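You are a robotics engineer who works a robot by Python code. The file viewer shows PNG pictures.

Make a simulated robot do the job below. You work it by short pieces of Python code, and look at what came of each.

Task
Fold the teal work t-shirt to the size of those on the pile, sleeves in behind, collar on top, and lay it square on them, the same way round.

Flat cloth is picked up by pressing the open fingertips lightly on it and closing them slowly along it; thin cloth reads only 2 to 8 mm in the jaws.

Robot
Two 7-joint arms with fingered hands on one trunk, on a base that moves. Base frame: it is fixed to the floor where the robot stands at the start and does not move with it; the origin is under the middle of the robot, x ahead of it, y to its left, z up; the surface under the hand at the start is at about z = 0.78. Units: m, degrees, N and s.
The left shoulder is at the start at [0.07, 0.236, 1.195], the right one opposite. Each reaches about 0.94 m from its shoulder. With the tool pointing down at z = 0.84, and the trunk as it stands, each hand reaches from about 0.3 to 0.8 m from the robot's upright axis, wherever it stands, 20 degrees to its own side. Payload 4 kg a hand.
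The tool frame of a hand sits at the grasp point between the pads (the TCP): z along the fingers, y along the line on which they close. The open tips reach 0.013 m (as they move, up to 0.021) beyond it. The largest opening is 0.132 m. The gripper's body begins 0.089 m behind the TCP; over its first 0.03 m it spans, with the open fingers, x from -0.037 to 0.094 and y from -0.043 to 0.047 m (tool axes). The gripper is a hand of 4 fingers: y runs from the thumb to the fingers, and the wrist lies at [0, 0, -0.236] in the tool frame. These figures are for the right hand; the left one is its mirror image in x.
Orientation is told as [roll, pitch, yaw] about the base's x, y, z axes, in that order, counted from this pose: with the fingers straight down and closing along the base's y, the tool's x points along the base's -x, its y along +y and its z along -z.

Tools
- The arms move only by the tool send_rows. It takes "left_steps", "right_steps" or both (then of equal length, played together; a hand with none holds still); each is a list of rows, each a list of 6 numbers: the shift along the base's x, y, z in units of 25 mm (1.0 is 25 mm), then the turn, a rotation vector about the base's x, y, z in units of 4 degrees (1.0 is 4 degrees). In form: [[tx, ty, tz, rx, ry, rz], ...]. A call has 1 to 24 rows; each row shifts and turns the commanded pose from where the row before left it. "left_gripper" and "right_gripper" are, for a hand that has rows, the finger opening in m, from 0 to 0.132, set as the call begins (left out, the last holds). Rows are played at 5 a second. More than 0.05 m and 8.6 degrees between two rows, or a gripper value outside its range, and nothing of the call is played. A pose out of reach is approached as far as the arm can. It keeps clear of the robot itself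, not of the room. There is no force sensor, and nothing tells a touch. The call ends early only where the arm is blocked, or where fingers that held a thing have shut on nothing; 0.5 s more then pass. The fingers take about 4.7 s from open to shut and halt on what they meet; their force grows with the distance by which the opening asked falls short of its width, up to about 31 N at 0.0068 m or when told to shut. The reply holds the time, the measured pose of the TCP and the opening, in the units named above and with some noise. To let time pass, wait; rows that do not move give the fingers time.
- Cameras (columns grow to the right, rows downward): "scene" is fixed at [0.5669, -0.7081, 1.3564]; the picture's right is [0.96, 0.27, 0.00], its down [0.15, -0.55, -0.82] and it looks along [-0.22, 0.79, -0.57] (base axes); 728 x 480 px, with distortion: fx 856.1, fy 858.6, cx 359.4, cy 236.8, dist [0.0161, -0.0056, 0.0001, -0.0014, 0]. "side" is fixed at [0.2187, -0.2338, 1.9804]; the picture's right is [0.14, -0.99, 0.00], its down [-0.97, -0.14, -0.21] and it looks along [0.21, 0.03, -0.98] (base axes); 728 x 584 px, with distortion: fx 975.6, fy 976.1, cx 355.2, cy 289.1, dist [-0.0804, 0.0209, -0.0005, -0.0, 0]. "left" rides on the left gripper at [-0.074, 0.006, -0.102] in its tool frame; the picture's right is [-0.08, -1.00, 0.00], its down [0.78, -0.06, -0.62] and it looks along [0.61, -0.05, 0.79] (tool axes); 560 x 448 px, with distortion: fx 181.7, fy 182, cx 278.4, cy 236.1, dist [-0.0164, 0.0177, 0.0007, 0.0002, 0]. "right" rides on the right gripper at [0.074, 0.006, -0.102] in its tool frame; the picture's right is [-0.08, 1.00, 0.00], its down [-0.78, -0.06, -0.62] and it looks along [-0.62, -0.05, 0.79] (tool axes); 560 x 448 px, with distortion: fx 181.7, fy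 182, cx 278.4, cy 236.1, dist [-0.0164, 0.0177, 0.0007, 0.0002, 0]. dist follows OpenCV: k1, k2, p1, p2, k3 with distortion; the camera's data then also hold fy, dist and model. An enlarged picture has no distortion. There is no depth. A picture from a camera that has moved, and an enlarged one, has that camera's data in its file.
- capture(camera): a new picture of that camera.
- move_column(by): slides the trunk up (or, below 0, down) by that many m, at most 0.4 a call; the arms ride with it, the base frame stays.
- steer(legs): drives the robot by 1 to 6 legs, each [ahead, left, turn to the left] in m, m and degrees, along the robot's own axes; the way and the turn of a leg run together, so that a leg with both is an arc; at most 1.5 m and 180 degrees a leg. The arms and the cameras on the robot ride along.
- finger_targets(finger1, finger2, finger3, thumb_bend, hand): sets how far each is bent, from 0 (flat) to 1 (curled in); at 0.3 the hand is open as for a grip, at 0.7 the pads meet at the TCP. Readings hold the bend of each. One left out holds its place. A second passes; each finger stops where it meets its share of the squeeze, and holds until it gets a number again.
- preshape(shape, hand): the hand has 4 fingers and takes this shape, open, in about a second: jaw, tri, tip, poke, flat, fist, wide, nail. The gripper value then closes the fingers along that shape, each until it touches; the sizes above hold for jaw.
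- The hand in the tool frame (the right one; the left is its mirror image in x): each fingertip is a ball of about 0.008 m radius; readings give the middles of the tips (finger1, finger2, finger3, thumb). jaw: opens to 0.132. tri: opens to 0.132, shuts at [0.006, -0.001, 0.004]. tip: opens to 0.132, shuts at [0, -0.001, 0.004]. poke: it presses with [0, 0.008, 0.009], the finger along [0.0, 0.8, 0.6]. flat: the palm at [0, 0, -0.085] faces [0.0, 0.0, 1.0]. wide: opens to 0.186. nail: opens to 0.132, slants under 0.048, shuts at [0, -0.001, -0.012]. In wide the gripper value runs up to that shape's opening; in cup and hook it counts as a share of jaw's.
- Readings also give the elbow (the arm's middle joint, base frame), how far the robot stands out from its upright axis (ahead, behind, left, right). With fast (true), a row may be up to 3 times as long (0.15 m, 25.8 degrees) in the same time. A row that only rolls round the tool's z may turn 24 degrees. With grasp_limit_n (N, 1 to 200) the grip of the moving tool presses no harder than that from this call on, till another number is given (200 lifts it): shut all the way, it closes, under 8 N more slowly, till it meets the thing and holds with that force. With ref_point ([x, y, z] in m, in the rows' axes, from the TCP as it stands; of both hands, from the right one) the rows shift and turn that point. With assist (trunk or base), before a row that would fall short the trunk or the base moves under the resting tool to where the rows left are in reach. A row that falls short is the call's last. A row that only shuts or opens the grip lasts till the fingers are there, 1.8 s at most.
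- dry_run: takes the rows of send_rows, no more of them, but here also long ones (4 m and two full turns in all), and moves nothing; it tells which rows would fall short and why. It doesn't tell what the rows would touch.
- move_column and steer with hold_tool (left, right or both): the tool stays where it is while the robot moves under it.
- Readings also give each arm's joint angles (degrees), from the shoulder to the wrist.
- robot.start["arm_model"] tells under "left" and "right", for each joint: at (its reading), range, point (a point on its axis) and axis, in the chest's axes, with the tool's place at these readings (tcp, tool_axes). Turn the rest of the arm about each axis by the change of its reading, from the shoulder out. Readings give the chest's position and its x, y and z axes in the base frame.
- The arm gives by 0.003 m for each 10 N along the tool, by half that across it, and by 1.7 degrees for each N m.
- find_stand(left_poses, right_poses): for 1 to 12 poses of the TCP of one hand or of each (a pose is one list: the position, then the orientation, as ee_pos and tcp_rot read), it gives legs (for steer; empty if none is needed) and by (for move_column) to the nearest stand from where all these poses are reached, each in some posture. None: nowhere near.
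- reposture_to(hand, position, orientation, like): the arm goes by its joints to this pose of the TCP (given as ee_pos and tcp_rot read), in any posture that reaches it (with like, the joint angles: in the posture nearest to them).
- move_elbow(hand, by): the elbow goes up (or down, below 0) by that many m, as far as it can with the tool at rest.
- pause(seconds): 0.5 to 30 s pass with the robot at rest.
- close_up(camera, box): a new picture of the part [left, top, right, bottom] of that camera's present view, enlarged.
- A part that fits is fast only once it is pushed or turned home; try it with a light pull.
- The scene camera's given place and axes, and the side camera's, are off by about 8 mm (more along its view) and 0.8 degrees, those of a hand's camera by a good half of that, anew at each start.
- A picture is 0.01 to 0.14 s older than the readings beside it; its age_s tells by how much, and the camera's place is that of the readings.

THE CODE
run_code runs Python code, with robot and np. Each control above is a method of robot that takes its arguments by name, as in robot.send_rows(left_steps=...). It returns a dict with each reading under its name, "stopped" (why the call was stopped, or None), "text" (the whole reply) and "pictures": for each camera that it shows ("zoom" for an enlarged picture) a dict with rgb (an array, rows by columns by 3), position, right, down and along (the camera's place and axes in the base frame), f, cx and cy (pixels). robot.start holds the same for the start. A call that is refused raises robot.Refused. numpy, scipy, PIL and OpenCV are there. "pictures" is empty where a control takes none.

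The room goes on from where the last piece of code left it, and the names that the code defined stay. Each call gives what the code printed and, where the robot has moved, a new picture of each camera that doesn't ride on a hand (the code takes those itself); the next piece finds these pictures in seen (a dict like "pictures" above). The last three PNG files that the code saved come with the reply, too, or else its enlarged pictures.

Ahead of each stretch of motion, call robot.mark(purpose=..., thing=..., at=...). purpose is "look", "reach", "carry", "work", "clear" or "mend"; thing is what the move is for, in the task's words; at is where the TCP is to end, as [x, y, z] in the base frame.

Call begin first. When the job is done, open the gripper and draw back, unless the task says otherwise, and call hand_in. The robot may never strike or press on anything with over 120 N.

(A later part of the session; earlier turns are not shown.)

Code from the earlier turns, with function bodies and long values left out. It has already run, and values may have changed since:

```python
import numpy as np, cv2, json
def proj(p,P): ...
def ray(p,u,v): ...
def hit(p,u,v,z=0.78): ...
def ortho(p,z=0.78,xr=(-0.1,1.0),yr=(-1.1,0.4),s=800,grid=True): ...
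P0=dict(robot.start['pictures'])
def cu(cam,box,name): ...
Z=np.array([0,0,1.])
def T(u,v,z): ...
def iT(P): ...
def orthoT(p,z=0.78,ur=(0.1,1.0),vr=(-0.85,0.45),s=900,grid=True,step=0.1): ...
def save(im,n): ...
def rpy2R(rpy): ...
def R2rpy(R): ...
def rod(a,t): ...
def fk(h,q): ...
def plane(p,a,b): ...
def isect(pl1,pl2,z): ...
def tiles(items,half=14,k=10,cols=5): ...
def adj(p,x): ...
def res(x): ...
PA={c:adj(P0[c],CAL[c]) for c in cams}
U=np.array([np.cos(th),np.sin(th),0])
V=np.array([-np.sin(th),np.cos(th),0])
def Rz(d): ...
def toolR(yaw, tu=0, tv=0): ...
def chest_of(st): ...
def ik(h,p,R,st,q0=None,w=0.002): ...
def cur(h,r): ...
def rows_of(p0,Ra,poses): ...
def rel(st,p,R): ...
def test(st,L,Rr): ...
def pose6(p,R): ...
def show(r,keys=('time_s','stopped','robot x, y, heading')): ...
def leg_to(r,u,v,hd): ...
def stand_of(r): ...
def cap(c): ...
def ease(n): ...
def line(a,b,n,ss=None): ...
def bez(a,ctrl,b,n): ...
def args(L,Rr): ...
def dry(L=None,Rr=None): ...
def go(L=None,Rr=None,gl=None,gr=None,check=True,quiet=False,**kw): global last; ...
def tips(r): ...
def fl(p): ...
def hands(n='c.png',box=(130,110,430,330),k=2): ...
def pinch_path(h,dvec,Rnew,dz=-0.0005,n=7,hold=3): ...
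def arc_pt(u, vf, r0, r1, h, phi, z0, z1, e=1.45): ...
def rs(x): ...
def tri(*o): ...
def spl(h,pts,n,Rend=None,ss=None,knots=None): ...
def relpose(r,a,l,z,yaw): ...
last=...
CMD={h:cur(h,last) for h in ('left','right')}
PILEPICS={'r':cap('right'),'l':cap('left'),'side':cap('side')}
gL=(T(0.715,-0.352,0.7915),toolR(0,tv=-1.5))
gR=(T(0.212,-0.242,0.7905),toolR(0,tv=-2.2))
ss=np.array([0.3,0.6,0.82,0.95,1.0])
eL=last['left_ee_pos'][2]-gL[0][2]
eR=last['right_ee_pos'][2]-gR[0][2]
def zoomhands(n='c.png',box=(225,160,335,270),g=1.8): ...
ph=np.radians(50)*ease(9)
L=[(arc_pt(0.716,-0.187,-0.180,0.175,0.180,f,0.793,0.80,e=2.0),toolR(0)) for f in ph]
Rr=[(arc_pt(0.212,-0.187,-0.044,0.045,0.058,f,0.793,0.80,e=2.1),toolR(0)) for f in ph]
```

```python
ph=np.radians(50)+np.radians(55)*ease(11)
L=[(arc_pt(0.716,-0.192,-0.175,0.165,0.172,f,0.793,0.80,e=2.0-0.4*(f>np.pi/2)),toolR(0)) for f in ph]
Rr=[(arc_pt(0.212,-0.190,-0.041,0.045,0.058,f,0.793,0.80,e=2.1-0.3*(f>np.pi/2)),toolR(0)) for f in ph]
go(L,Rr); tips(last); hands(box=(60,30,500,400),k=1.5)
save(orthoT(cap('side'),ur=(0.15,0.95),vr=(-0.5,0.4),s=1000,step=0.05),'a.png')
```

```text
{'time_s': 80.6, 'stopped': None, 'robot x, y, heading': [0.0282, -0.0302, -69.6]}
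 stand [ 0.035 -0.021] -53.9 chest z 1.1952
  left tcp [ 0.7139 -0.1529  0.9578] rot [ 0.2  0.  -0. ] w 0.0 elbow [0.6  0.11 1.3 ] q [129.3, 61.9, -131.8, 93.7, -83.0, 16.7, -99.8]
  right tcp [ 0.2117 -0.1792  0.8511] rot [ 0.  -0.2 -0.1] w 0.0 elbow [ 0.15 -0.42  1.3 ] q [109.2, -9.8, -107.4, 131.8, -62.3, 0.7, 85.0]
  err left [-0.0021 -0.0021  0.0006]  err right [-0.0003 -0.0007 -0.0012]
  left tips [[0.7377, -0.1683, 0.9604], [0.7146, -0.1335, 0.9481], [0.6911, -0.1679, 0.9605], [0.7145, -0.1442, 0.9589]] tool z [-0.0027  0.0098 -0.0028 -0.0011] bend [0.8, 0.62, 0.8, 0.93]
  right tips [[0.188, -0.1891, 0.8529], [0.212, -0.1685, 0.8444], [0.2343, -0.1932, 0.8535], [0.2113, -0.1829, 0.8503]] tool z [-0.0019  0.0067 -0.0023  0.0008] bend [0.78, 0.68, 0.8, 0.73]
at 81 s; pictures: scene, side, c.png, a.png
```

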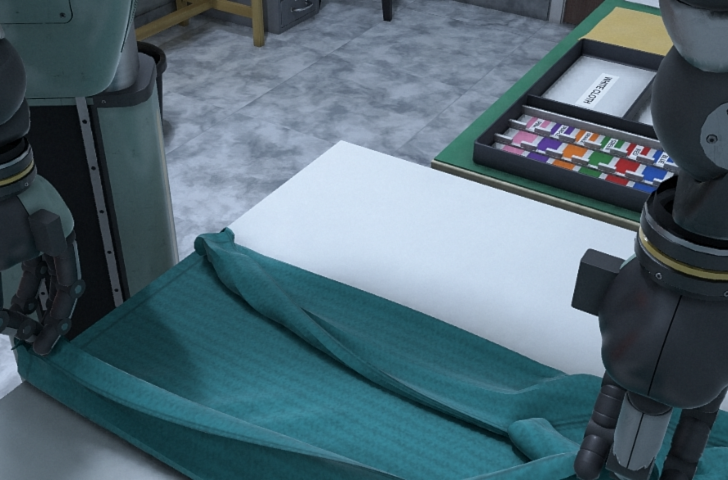

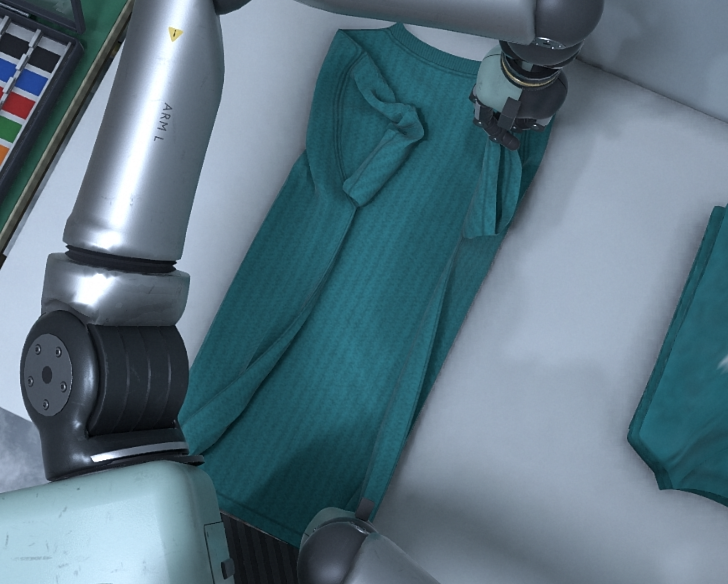

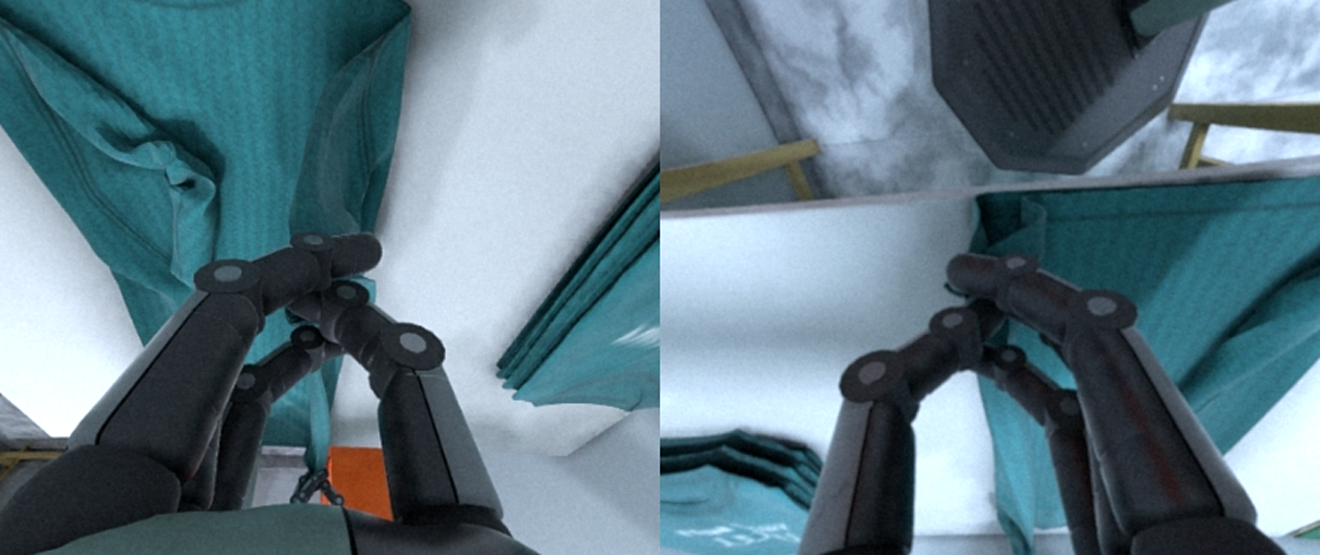

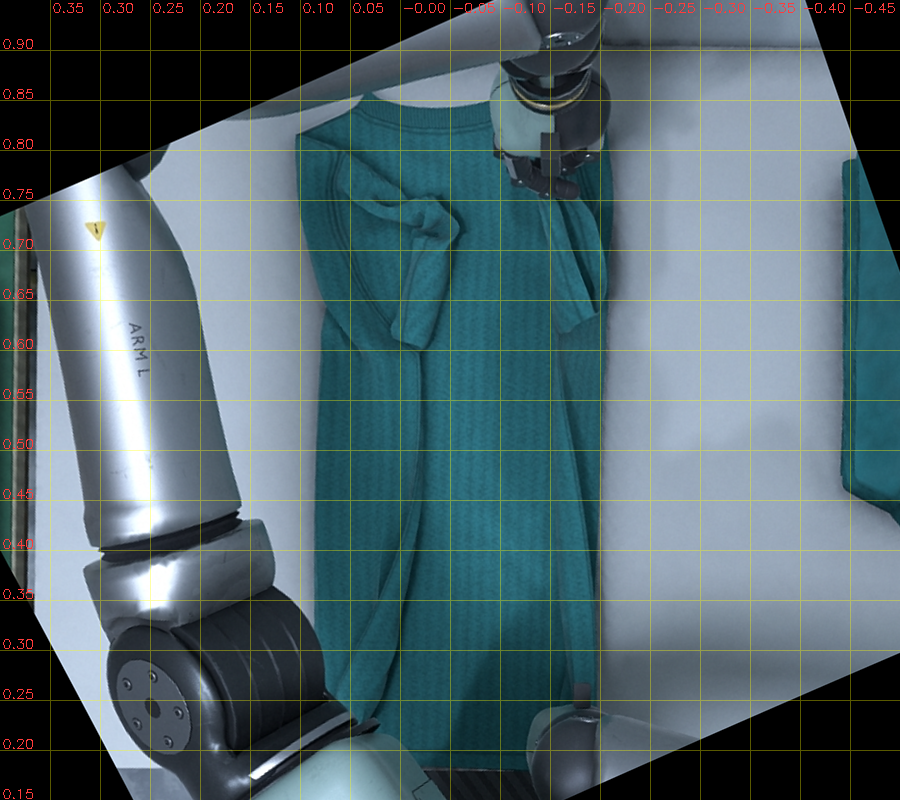

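```python
L=spl('left',[(0.717,-0.092,0.897),(0.718,-0.036,0.813)],14)
Rr=spl('right',[(0.213,-0.167,0.831),(0.214,-0.158,0.806)],14)
go(L,Rr); tips(last); hands(box=(60,30,500,400),k=1.5)
save(orthoT(cap('side'),ur=(0.15,0.95),vr=(-0.5,0.4),s=1000,step=0.05),'a.png')
```

```text
{'time_s': 84.1, 'stopped': None, 'robot x, y, heading': [0.0282, -0.0302, -69.6]}
 stand [ 0.035 -0.021] -53.9 chest z 1.1955
  left tcp [ 0.7158 -0.0369  0.8141] rot [-0.1  0.  -0.2] w 0.0 elbow [0.59 0.21 1.21] q [116.0, 82.3, -131.3, 99.5, -73.9, 0.7, -110.2]
  right tcp [ 0.2136 -0.1581  0.8053] rot [ 0.  -0.2 -0. ] w 0.0 elbow [ 0.18 -0.4   1.26] q [103.4, -15.9, -113.0, 127.3, -61.0, -5.5, 85.3]
  err left [-0.0022 -0.0009  0.0011]  err right [-0.0004 -0.0001 -0.0007]
  left tips [[0.7395, -0.0524, 0.8168], [0.7158, -0.0195, 0.8039], [0.6929, -0.0518, 0.8169], [0.7161, -0.0298, 0.8149]] tool z [-0.0027  0.0102 -0.0028 -0.0008] bend [0.8, 0.62, 0.8, 0.93]
  right tips [[0.1909, -0.1693, 0.8074], [0.214, -0.1474, 0.7986], [0.2362, -0.1721, 0.8077], [0.2133, -0.1618, 0.8045]] tool z [-0.0022  0.0067 -0.0023  0.0008] bend [0.79, 0.68, 0.8, 0.73]
at 85 s; pictures: scene, side, c.png, a.png
```

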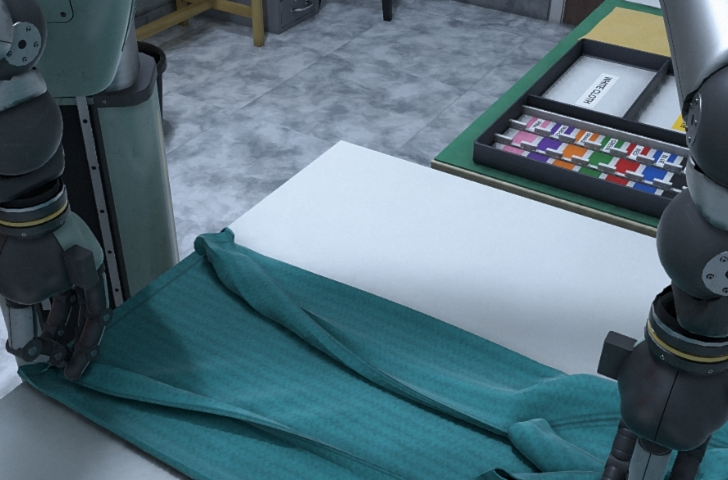

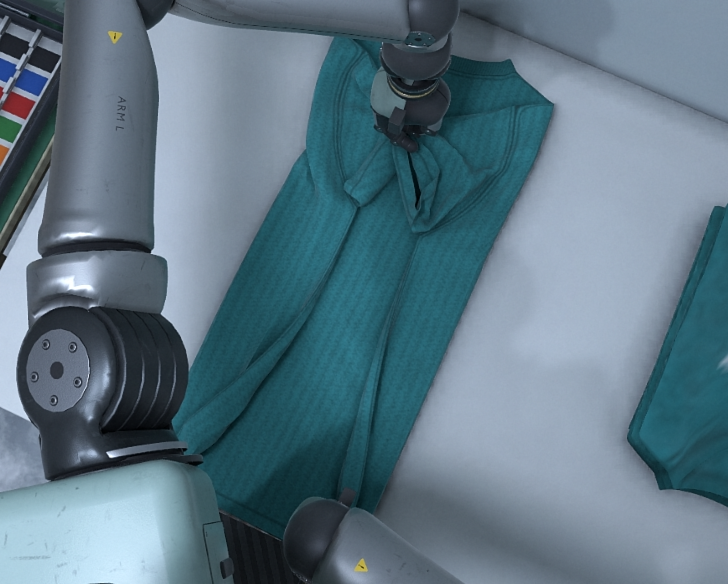

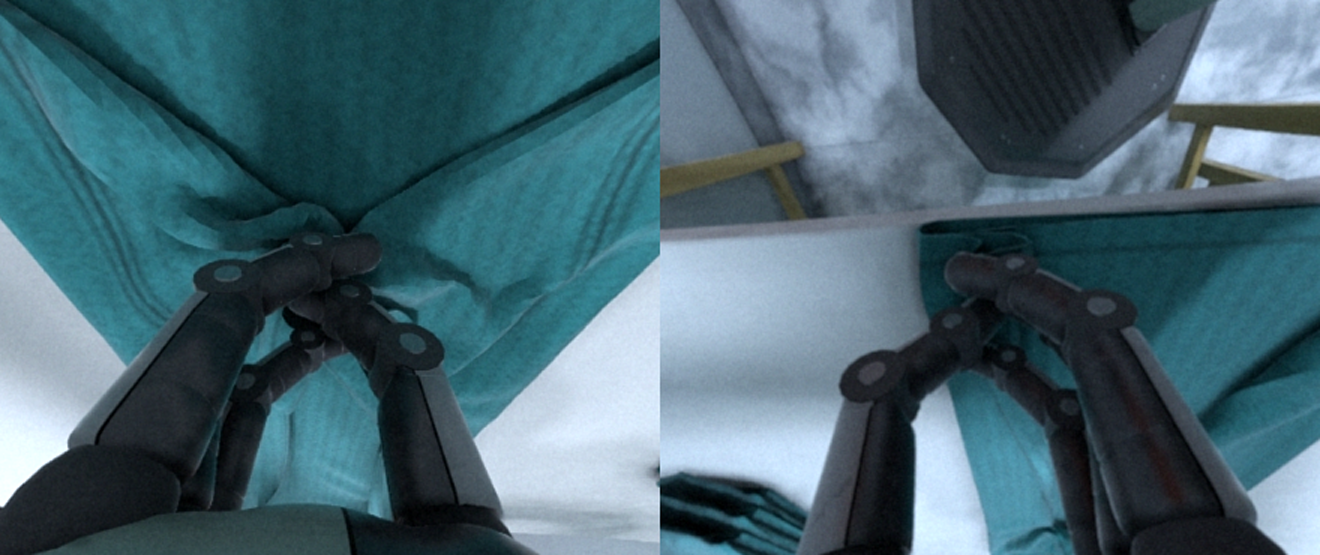

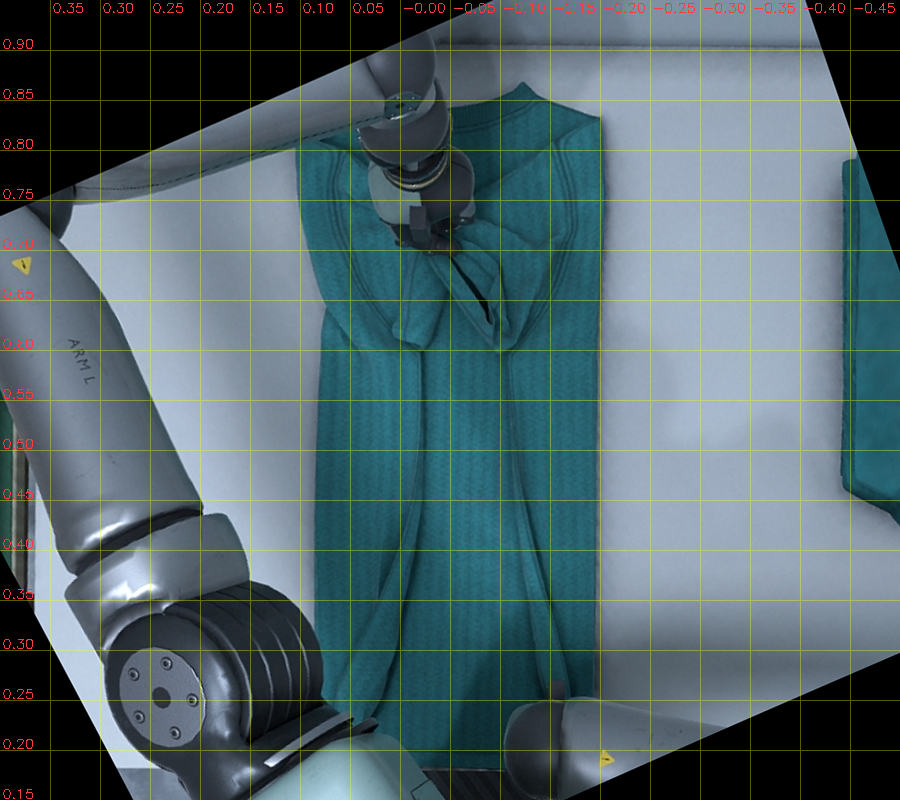

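```python
L=spl('left',[(0.719,-0.028,0.832),(0.720,-0.010,0.828)],7)
go(L,None); tips(last)
save(orthoT(cap('side'),ur=(0.15,0.95),vr=(-0.5,0.4),s=1000,step=0.05),'a.png')
save(orthoT(cap('left'),z=0.785,ur=(0.55,0.9),vr=(-0.3,0.2),s=1800,step=0.05),'b.png')
```

```text
{'time_s': 86.5, 'stopped': None, 'robot x, y, heading': [0.0282, -0.0302, -69.6]}
 stand [ 0.035 -0.021] -53.9 chest z 1.1955
  left tcp [ 0.718  -0.0109  0.8287] rot [-0.1  0.1 -0.2] w 0.0 elbow [0.58 0.23 1.2 ] q [118.3, 87.2, -128.8, 100.1, -79.2, -0.6, -113.9]
  right tcp [ 0.2137 -0.1583  0.8055] rot [ 0.  -0.2 -0. ] w 0.0 elbow [ 0.18 -0.4   1.26] q [103.4, -15.9, -113.0, 127.3, -61.0, -5.5, 85.3]
  err left [-0.002  -0.0009  0.0007]  err right [-0.0003 -0.0003 -0.0005]
  left tips [[0.7418, -0.0264, 0.8314], [0.7181, 0.0065, 0.8185], [0.6952, -0.0258, 0.8316], [0.7184, -0.0038, 0.8295]] tool z [-0.0027  0.0102 -0.0028 -0.0008] bend [0.8, 0.62, 0.8, 0.93]
  right tips [[0.191, -0.1695, 0.8076], [0.214, -0.1476, 0.7988], [0.2363, -0.1723, 0.8079], [0.2133, -0.162, 0.8047]] tool z [-0.0022  0.0067 -0.0023  0.0008] bend [0.79, 0.68, 0.8, 0.73]
at 87 s; pictures: scene, side, a.png, b.png
```

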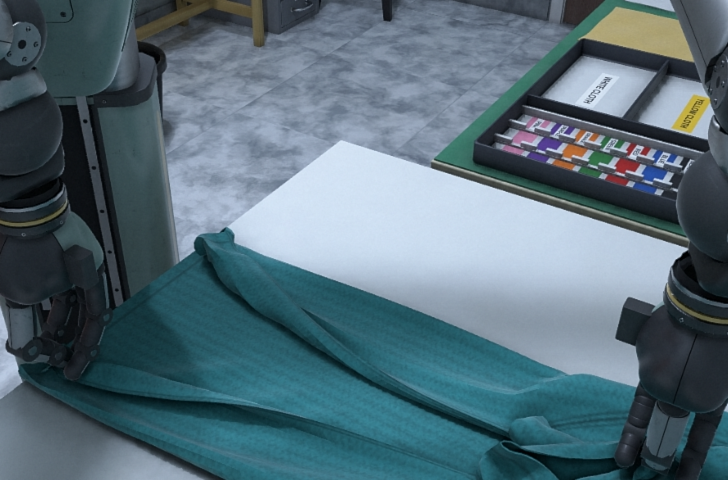

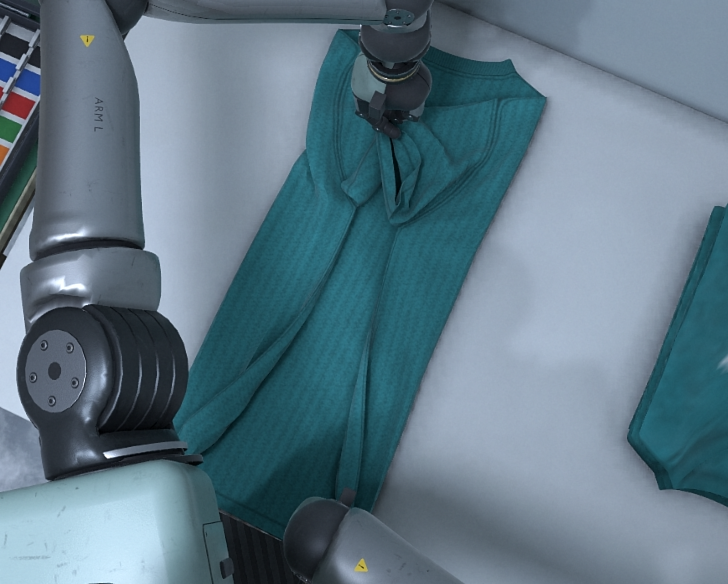

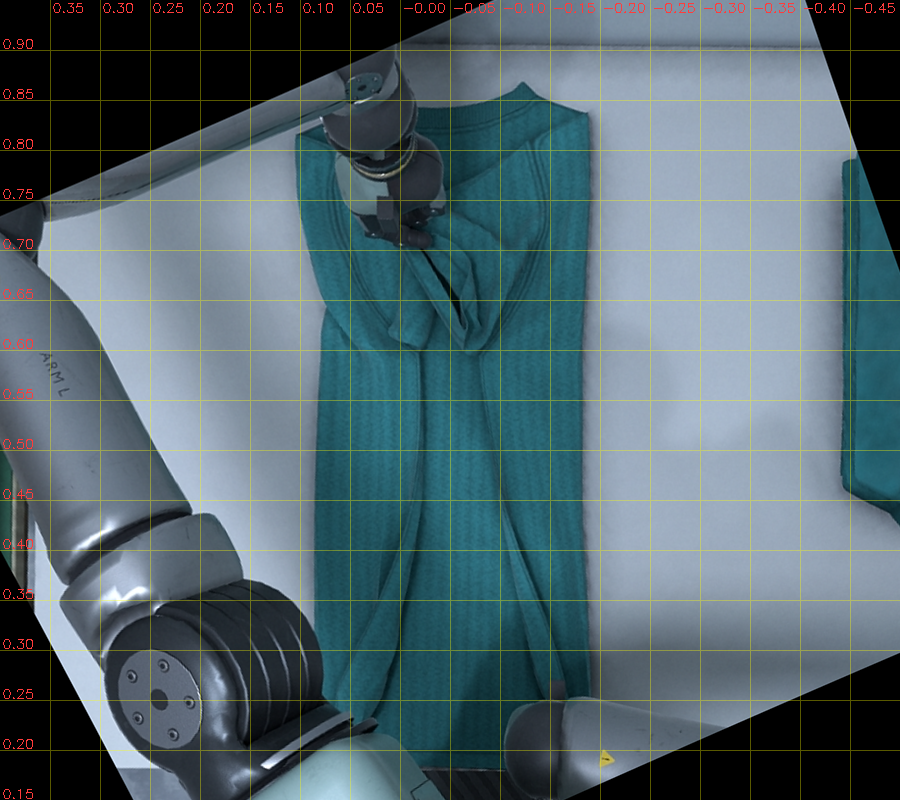

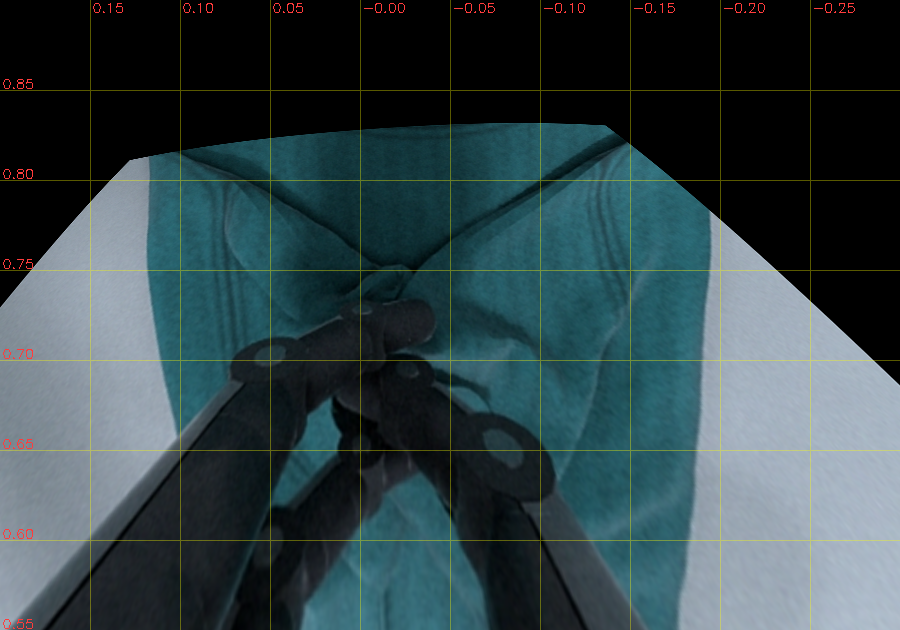

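```python
robot.mark(purpose='clear',thing='right side of the teal t-shirt',at=fl(T(0.70,-0.03,0.92)))
n=12; ss=np.arange(1,n+1)/n
def lift_path(h,zs,dv=None):
    p0,R=CMD[h]; return [(p0+Z*z+(0 if dv is None else dv[i]),R) for i,z in enumerate(zs)]
zs=[0.0,0.001,0.002,0.004,0.007,0.012,0.02,0.032,0.048,0.066,0.082,0.092]
dvl=[-(U*0.02+V*0.03)*max(0,(i-7)/4)**2 for i in range(n)]
dvr=[V*0.008*min(1,(i+1)/4)+(U*0.01-V*0.02)*max(0,(i-7)/4)**2 for i in range(n)]
go(lift_path('left',zs,dvl),lift_path('right',zs,dvr),gl=0.035,gr=0.03); tips(last); hands(box=(60,30,500,400),k=1.5)
save(orthoT(cap('side'),ur=(0.15,0.95),vr=(-0.5,0.4),s=1000,step=0.05),'a.png')
save(orthoT(cap('right'),z=0.782,ur=(0.1,0.5),vr=(-0.3,0.2),s=1800,step=0.05),'b.png')
```

```text
NOT SENT: left hand would fall short: row 9, 10, 11 (row 9: joint 3, 5 at its end (1 is at the shoulder); short by 0.014 m and 0.0 degrees; another posture of the arm reaches the last pose; with assist the robot looks for a place from which the rows are in reach)
Traceback (most recent call last):
  File "code36", line 8, in <module>
    go(lift_path('left',zs,dvl),lift_path('right',zs,dvr),gl=0.035,gr=0.03); tips(last); hands(box=(60,30,500,400),k=1.5)
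    ~~^^^^^^^^^^^^^^^^^^^^^^^^^^^^^^^^^^^^^^^^^^^^^^^^^^^^^^^^^^^^^^^^^^^^^
  File "code15", line 27, in go
    if 'every row is in reach' not in t: print('NOT SENT:',t); raise RuntimeError('reach')
                                                               ^^^^^^^^^^^^^^^^^^^^^^^^^^^
RuntimeError: reach
at 87 s; pictures: scene, side
```

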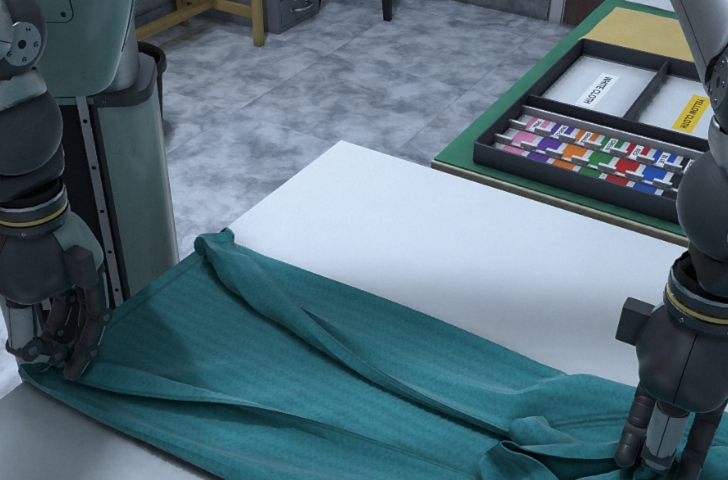

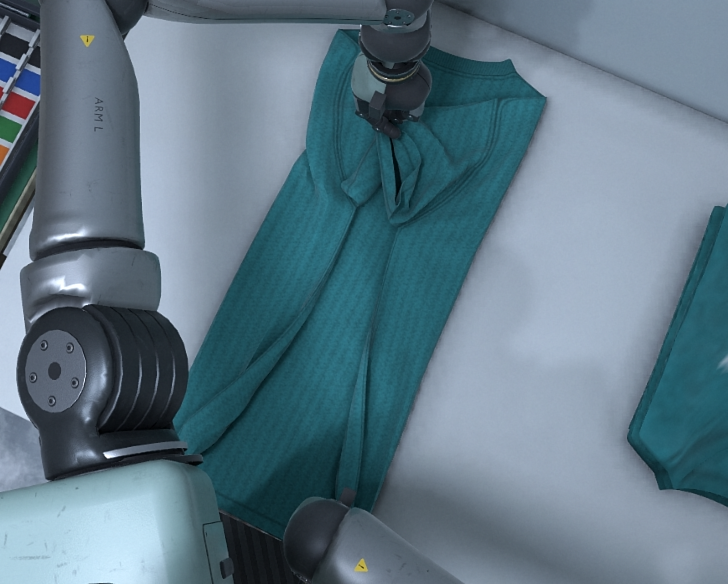

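```python
Lp=lift_path('left',zs,dvl); Lp=[(p,toolR(0,tv=16*max(0,(i-3)/8))) for i,(p,R) in enumerate(Lp)]
go(Lp,lift_path('right',zs,dvr),gl=0.035,gr=0.03); tips(last); hands(box=(60,30,500,400),k=1.5)
save(orthoT(cap('side'),ur=(0.15,0.95),vr=(-0.5,0.4),s=1000,step=0.05),'a.png')
save(orthoT(cap('right'),z=0.782,ur=(0.1,0.5),vr=(-0.3,0.2),s=1800,step=0.05),'b.png')
```

```text
{'time_s': 89.7, 'stopped': None, 'robot x, y, heading': [0.0282, -0.0302, -69.6]}
 stand [ 0.035 -0.021] -53.9 chest z 1.1947
  left tcp [ 0.6978 -0.0409  0.921 ] rot [-15.9   0.    0. ] w 0.0351 elbow [0.54 0.28 1.19] q [100.0, 98.0, -92.8, 109.7, -82.5, 7.4, -113.3]
  right tcp [ 0.2234 -0.1704  0.8978] rot [ 0.  -0.2 -0.1] w 0.0299 elbow [ 0.14 -0.42  1.32] q [113.3, -8.5, -99.5, 131.4, -65.1, 8.5, 86.1]
  err left [-0.0022 -0.0009  0.001 ]  err right [-0.0006 -0.0004 -0.0002]
  left tips [[0.7209, -0.0176, 0.9093], [0.6982, -0.0168, 0.9087], [0.6747, -0.0183, 0.9096], [0.6979, -0.0685, 0.9249]] tool z [0.0049 0.0052 0.0048 0.0038] bend [0.59, 0.59, 0.6, 0.6]
  right tips [[0.2003, -0.1473, 0.8926], [0.2238, -0.1474, 0.8924], [0.246, -0.1477, 0.8928], [0.2236, -0.1955, 0.8941]] tool z [0.0051 0.0054 0.0051 0.0037] bend [0.61, 0.61, 0.61, 0.61]
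at 90 s; pictures: scene, side, c.png, a.png, b.png
```

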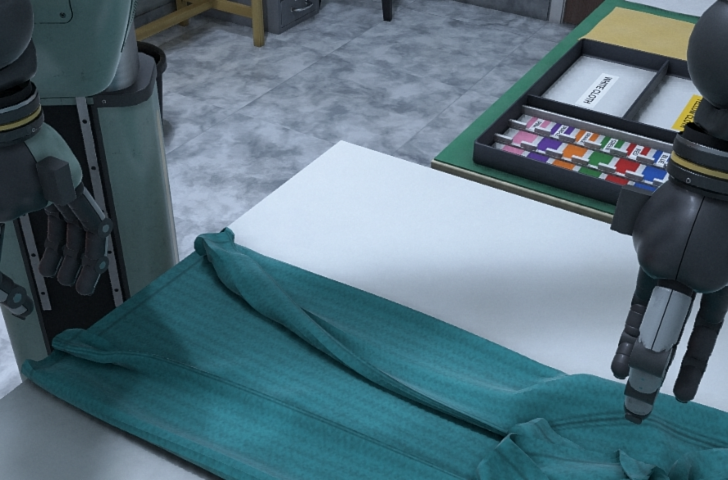

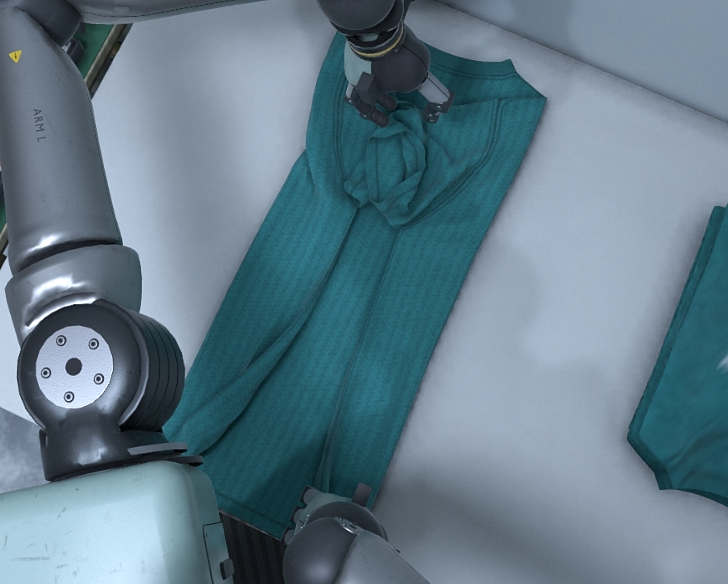

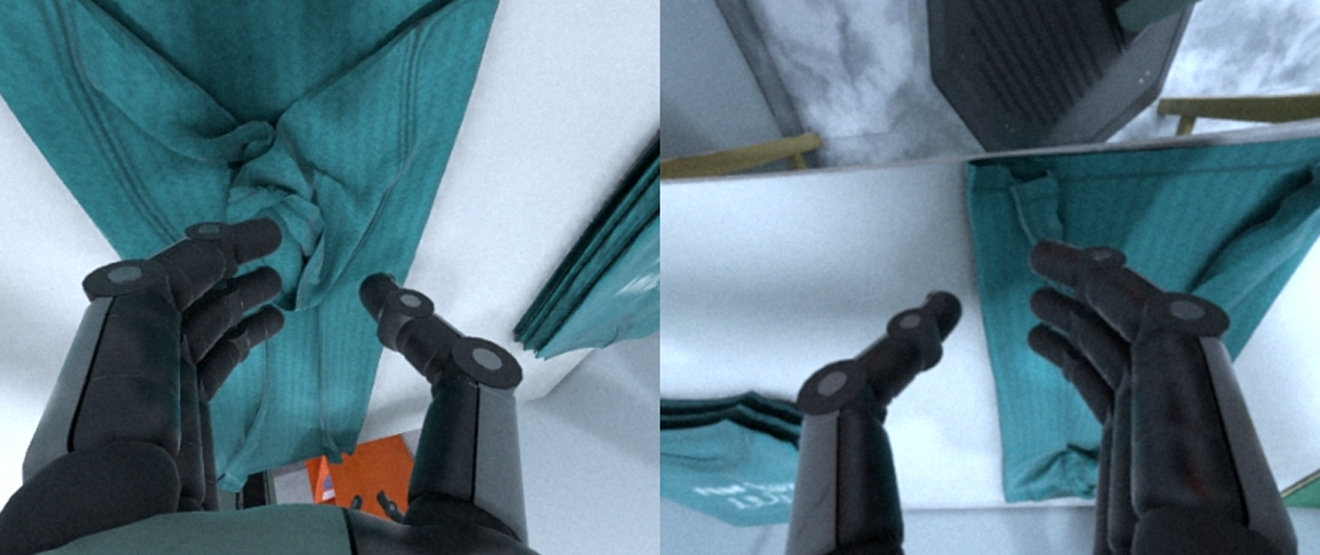

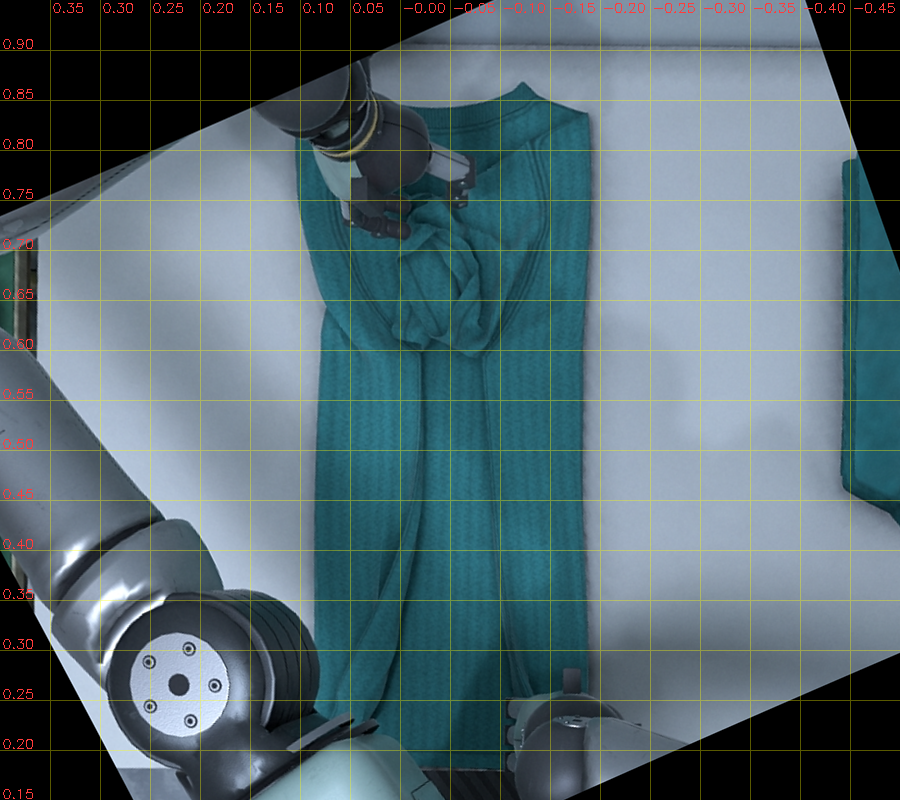

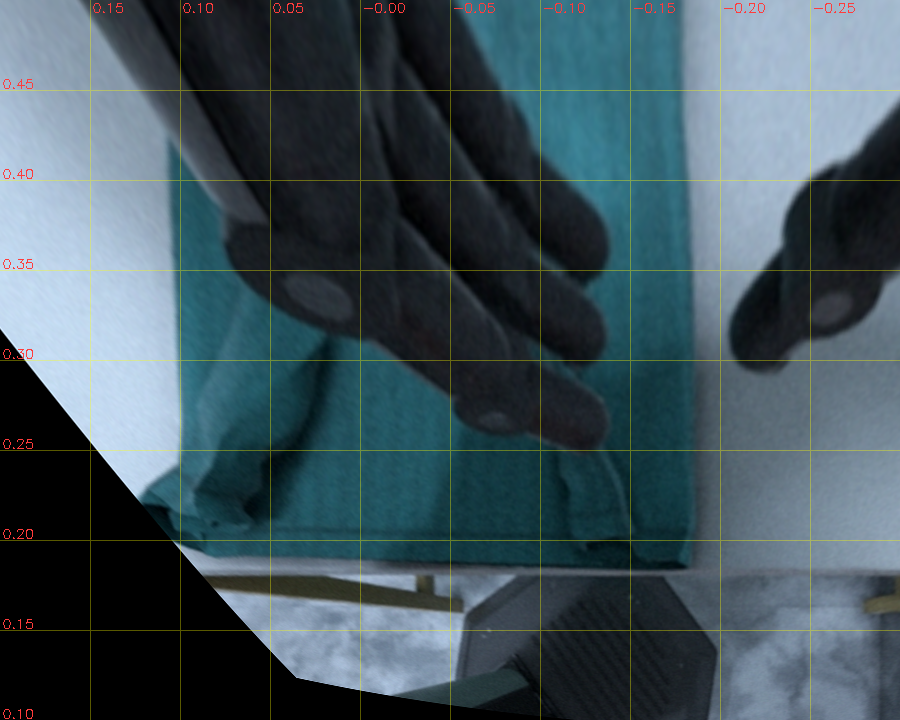

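```python
q_=np.array([110,20,-110,110,-60,20,0.])
for stA,seq in [((-0.24,-0.05,0,1.195),[(0.19,0.93,-40),(0.185,0.77,-45),(0.165,0.77,-45),(0.25,0.95,-40),(0.38,1.10,-25)]),((0.05,-0.05,0,1.195),[(0.38,1.10,-25),(0.55,0.98,-10),(0.70,0.82,0),(0.70,0.82,12)])]:
  print(stA)
  for h,v in (('left',0.05),('right',-0.155)):
    q=q_
    for u,z,t in seq:
        q,e,a,pts=ik(h,T(u,v,z),toolR(90,tu=t),stA,q); print(h,(u,z,t),q.round(0),round(e,3),round(a,1),'elbow',pts[3].round(2),'wrist',pts[5].round(2))
# pile by triangulation
pr=PILEPICS['r']; 
save(cv2.resize(pr['rgb'][180:400,0:260],None,fx=4,fy=4,interpolation=cv2.INTER_CUBIC),'a.png')
save(orthoT(pr,z=0.835,ur=(0.35,0.9),vr=(-0.8,-0.35),s=1600,step=0.05),'b.png')
save(np.hstack([orthoT(P0['right'],z=0.835,ur=(0.35,0.9),vr=(-0.8,-0.35),s=1400,step=0.05),orthoT(PILEPICS['side'],z=0.835,ur=(0.35,0.9),vr=(-0.8,-0.35),s=1400,step=0.05)]),'c.png')
```

```text
(-0.24, -0.05, 0, 1.195)
left (0.19, 0.93, -40) [ 117.    9. -117.  143.  -83.  -29.   45.] 0.007 1.7 elbow [0.14 0.21 1.34] wrist [0.05 0.04 1.11]
left (0.185, 0.77, -45) [  96.  -14. -146.  128.  -83.  -55.   68.] 0.0 0.3 elbow [0.16 0.09 1.2 ] wrist [0.02 0.05 0.94]
left (0.165, 0.77, -45) [  96.  -17. -146.  130.  -83.  -53.   72.] 0.003 2.2 elbow [0.15 0.07 1.21] wrist [0.01 0.05 0.94]
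left (0.25, 0.95, -40) [ 120.   18. -119.  136.  -74.  -29.   27.] 0.0 0.0 elbow [0.13 0.27 1.35] wrist [0.1  0.05 1.13]
left (0.38, 1.1, -25) [ 127.   22. -108.   95.  -75.    9.  -17.] 0.0 0.0 elbow [0.1  0.29 1.39] wrist [0.28 0.05 1.31]
right (0.19, 0.93, -40) [ 116.   11. -117.  143.  -83.  -30.   44.] 0.01 2.3 elbow [ 0.14 -0.32  1.34] wrist [ 0.05 -0.14  1.11]
right (0.185, 0.77, -45) [  95.  -12. -146.  128.  -83.  -57.   67.] 0.001 0.5 elbow [ 0.16 -0.19  1.2 ] wrist [ 0.02 -0.16  0.94]
right (0.165, 0.77, -45) [  96.  -15. -146.  131.  -83.  -55.   70.] 0.004 2.5 elbow [ 0.16 -0.18  1.21] wrist [ 0.01 -0.15  0.95]
right (0.25, 0.95, -40) [ 121.   19. -121.  137.  -72.  -30.   26.] 0.0 0.0 elbow [ 0.12 -0.37  1.36] wrist [ 0.1  -0.16  1.13]
right (0.38, 1.1, -25) [ 128.   23. -110.   96.  -74.   10.  -18.] 0.0 0.0 elbow [ 0.09 -0.39  1.39] wrist [ 0.28 -0.16  1.31]
(0.05, -0.05, 0, 1.195)
left (0.38, 1.1, -25) [138.  26. -84. 143. -83.  30.  30.] 0.014 4.8 elbow [0.33 0.31 1.44] wrist [0.3  0.03 1.33]
left (0.55, 0.98, -10) [ 116.   27. -106.  113.  -77.   10.   -4.] 0.0 0.0 elbow [0.41 0.32 1.33] wrist [0.51 0.05 1.21]
left (0.7, 0.82, 0) [  94.    6. -117.   54.  -70.   19.  -40.] 0.0 0.0 elbow [0.46 0.2  1.21] wrist [0.7  0.05 1.06]
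left (0.7, 0.82, 12) [  92.  -10. -146.   30.  -67.   57.  -45.] 0.002 1.2 elbow [0.46 0.11 1.18] wrist [0.74 0.05 1.05]
right (0.38, 1.1, -25) [138.  27. -84. 143. -83.  31.  28.] 0.016 5.4 elbow [ 0.33 -0.41  1.44] wrist [ 0.31 -0.13  1.33]
right (0.55, 0.98, -10) [ 116.   28. -105.  114.  -78.   10.   -5.] 0.0 0.0 elbow [ 0.41 -0.42  1.33] wrist [ 0.51 -0.16  1.21]
right (0.7, 0.82, 0) [  94.    7. -117.   55.  -70.   19.  -40.] 0.0 0.0 elbow [ 0.46 -0.3   1.21] wrist [ 0.7  -0.16  1.06]
right (0.7, 0.82, 12) [  92.   -9. -146.   29.  -68.   57.  -46.] 0.002 1.0 elbow [ 0.46 -0.21  1.18] wrist [ 0.74 -0.16  1.05]
at 90 s; pictures: a.png, b.png, c.png
```

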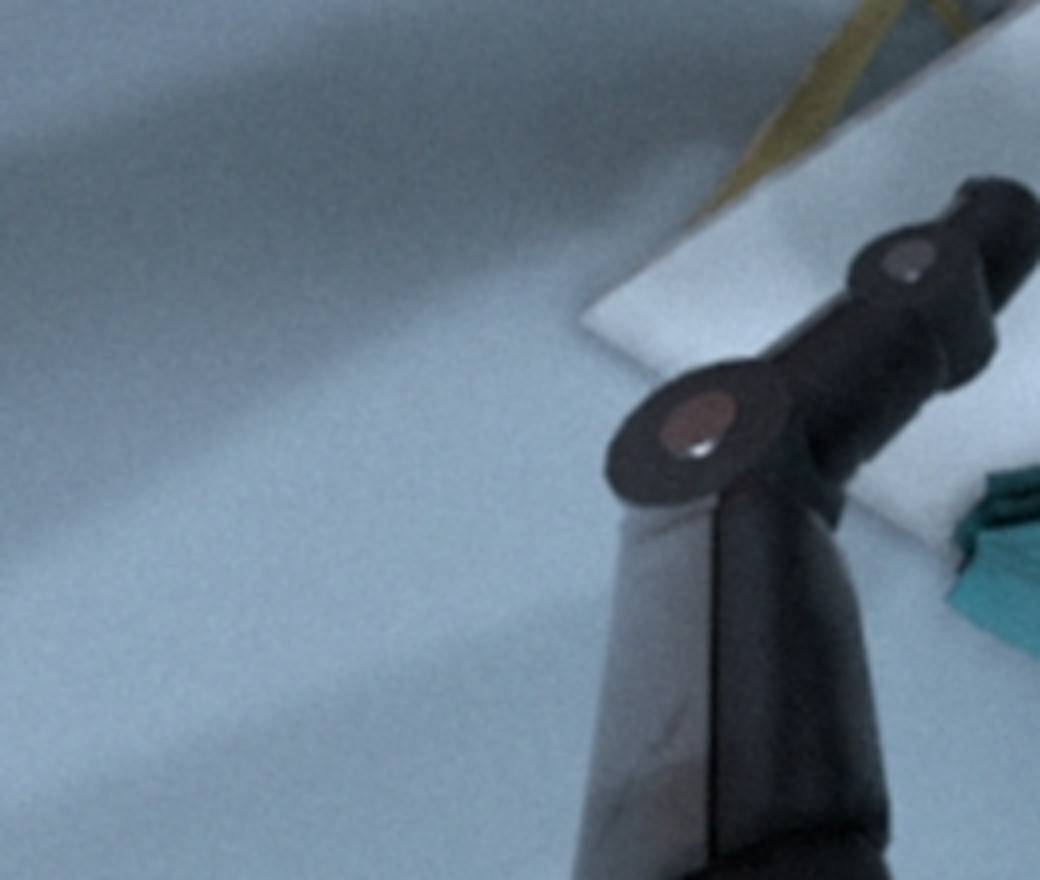

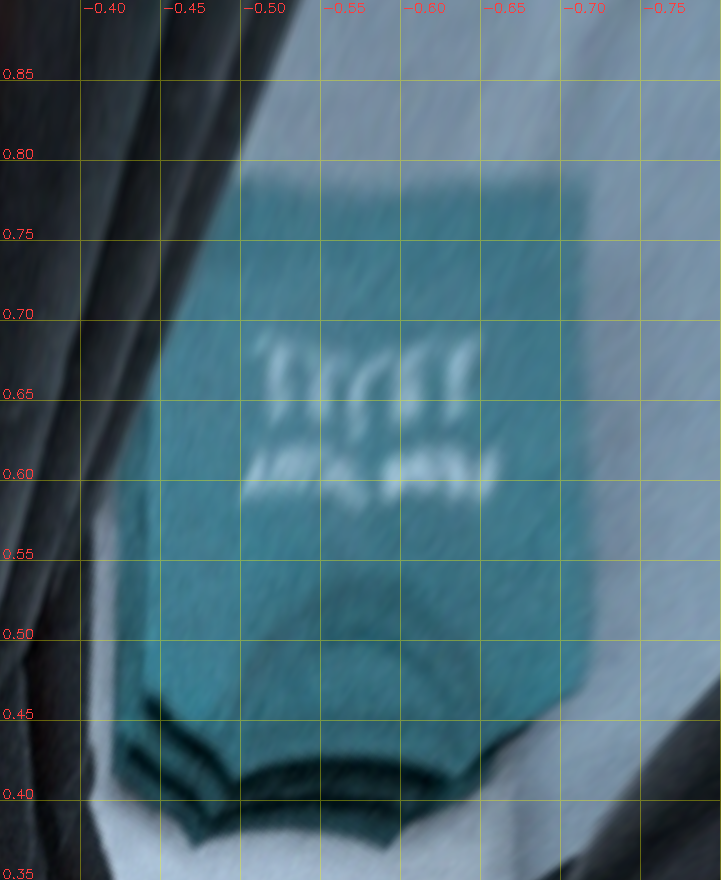

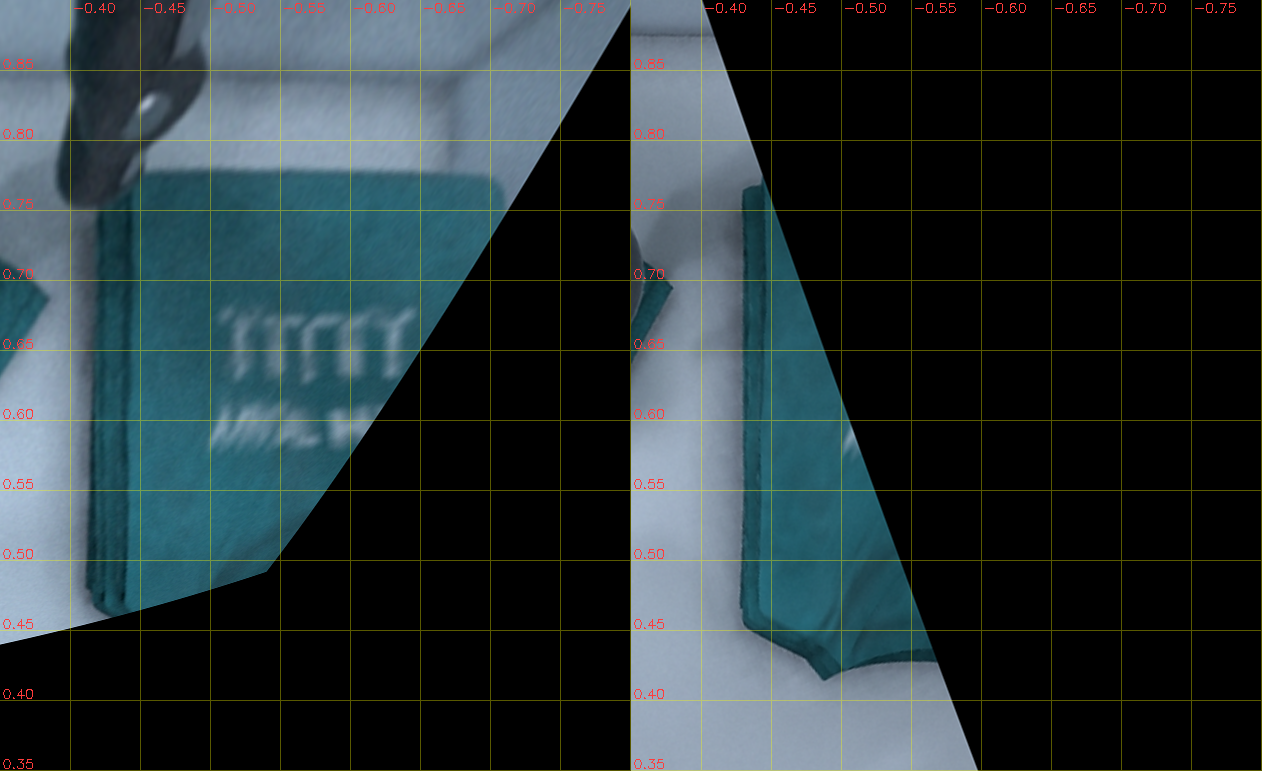

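```python
for stA,seq in [((-0.32,-0.05,0,1.195),[(0.19,0.90,-35),(0.185,0.77,-42),(0.165,0.77,-42),(0.22,0.95,-40),(0.34,1.10,-30)]),((-0.28,-0.05,0,1.28),[(0.19,0.90,-35),(0.185,0.77,-42),(0.165,0.77,-42),(0.22,0.95,-40),(0.34,1.10,-30)]),((-0.02,-0.05,0,1.195),[(0.34,1.10,-10),(0.36,1.10,0),(0.5,0.98,0),(0.63,0.82,0),(0.63,0.82,10)])]:
  print(stA)
  for h,v in (('left',0.05),):
    q=q_
    for u,z,t in seq:
        q,e,a,pts=ik(h,T(u,v,z),toolR(90,tu=t),stA,q); print(h,(u,z,t),q.round(0),round(e,3),round(a,1),'elbow',pts[3].round(2),'wrist',pts[5].round(2))
# what stands behind: the box and the shelf
pl0=PA['left']
for z in (0.25,0.3,0.35,0.45):
    print(z,[iT(hit(pl0,u/2,v/2,z))[:2].round(2).tolist() for u,v in [(693,588),(655,623),(592,607),(625,562)]])
cu('left',[230,280,360,384],'a.png');
save(cv2.resize(PILEPICS['l']['rgb'],None,fx=2,fy=2,interpolation=cv2.INTER_CUBIC),'b.png')
```

```text
(-0.32, -0.05, 0, 1.195)
left (0.19, 0.9, -35) [ 114.   20. -122.  128.  -67.  -30.   15.] 0.0 0.0 elbow [0.06 0.28 1.32] wrist [0.05 0.05 1.09]
left (0.185, 0.77, -42) [  93.   15. -131.  119.  -62.  -57.   13.] 0.0 0.0 elbow [0.09 0.25 1.19] wrist [0.03 0.05 0.95]
left (0.165, 0.77, -42) [  92.   13. -130.  121.  -68.  -58.   21.] 0.0 0.0 elbow [0.09 0.24 1.19] wrist [0.01 0.05 0.95]
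left (0.22, 0.95, -40) [ 109.   26. -109.  127.  -79.  -32.   11.] 0.0 0.0 elbow [0.06 0.31 1.29] wrist [0.07 0.05 1.13]
left (0.34, 1.1, -30) [118.  23. -99.  89. -80.  -2. -23.] 0.0 0.0 elbow [0.04 0.29 1.35] wrist [0.22 0.05 1.3 ]
(-0.28, -0.05, 0, 1.28)
left (0.19, 0.9, -35) [ 101.   16. -126.  128.  -69.  -44.   22.] 0.0 0.0 elbow [0.12 0.26 1.33] wrist [0.05 0.05 1.09]
left (0.185, 0.77, -42) [  84.    7. -141.  112.  -53.  -64.   16.] 0.0 0.0 elbow [0.13 0.21 1.22] wrist [0.03 0.05 0.95]
left (0.165, 0.77, -42) [  81.    7. -139.  113.  -61.  -67.   22.] 0.0 0.0 elbow [0.13 0.21 1.2 ] wrist [0.01 0.05 0.95]
left (0.22, 0.95, -40) [ 100.   21. -117.  129.  -79.  -45.   20.] 0.0 0.0 elbow [0.12 0.28 1.32] wrist [0.07 0.05 1.13]
left (0.34, 1.1, -30) [110.  27. -99. 103. -79. -12. -14.] 0.0 0.0 elbow [0.09 0.32 1.39] wrist [0.22 0.05 1.3 ]
(-0.02, -0.05, 0, 1.195)
left (0.34, 1.1, -10) [139.  31. -95. 135. -76.  34.  16.] 0.0 0.0 elbow [0.25 0.34 1.43] wrist [0.3  0.05 1.33]
left (0.36, 1.1, 0) [ 136.   30. -100.  124.  -78.   40.    5.] 0.0 0.0 elbow [0.27 0.33 1.42] wrist [0.36 0.05 1.34]
left (0.5, 0.98, 0) [ 118.   22. -113.   99.  -74.   24.  -14.] 0.0 0.0 elbow [0.34 0.29 1.34] wrist [0.5  0.05 1.22]
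left (0.63, 0.82, 0) [  97.    5. -124.   56.  -66.   24.  -36.] 0.0 0.0 elbow [0.39 0.19 1.22] wrist [0.63 0.05 1.06]
left (0.63, 0.82, 10) [  94.   -8. -146.   35.  -63.   55.  -40.] 0.0 0.0 elbow [0.39 0.12 1.2 ] wrist [0.67 0.05 1.05]
0.25 [[-0.49, -0.82], [-0.79, -0.81], [-0.77, -0.48], [-0.44, -0.48]]
0.3 [[-0.44, -0.76], [-0.71, -0.75], [-0.7, -0.45], [-0.39, -0.44]]
0.35 [[-0.38, -0.71], [-0.64, -0.7], [-0.62, -0.41], [-0.33, -0.41]]
0.45 [[-0.26, -0.6], [-0.49, -0.59], [-0.48, -0.34], [-0.22, -0.33]]
at 90 s; pictures: a.png, b.png
```

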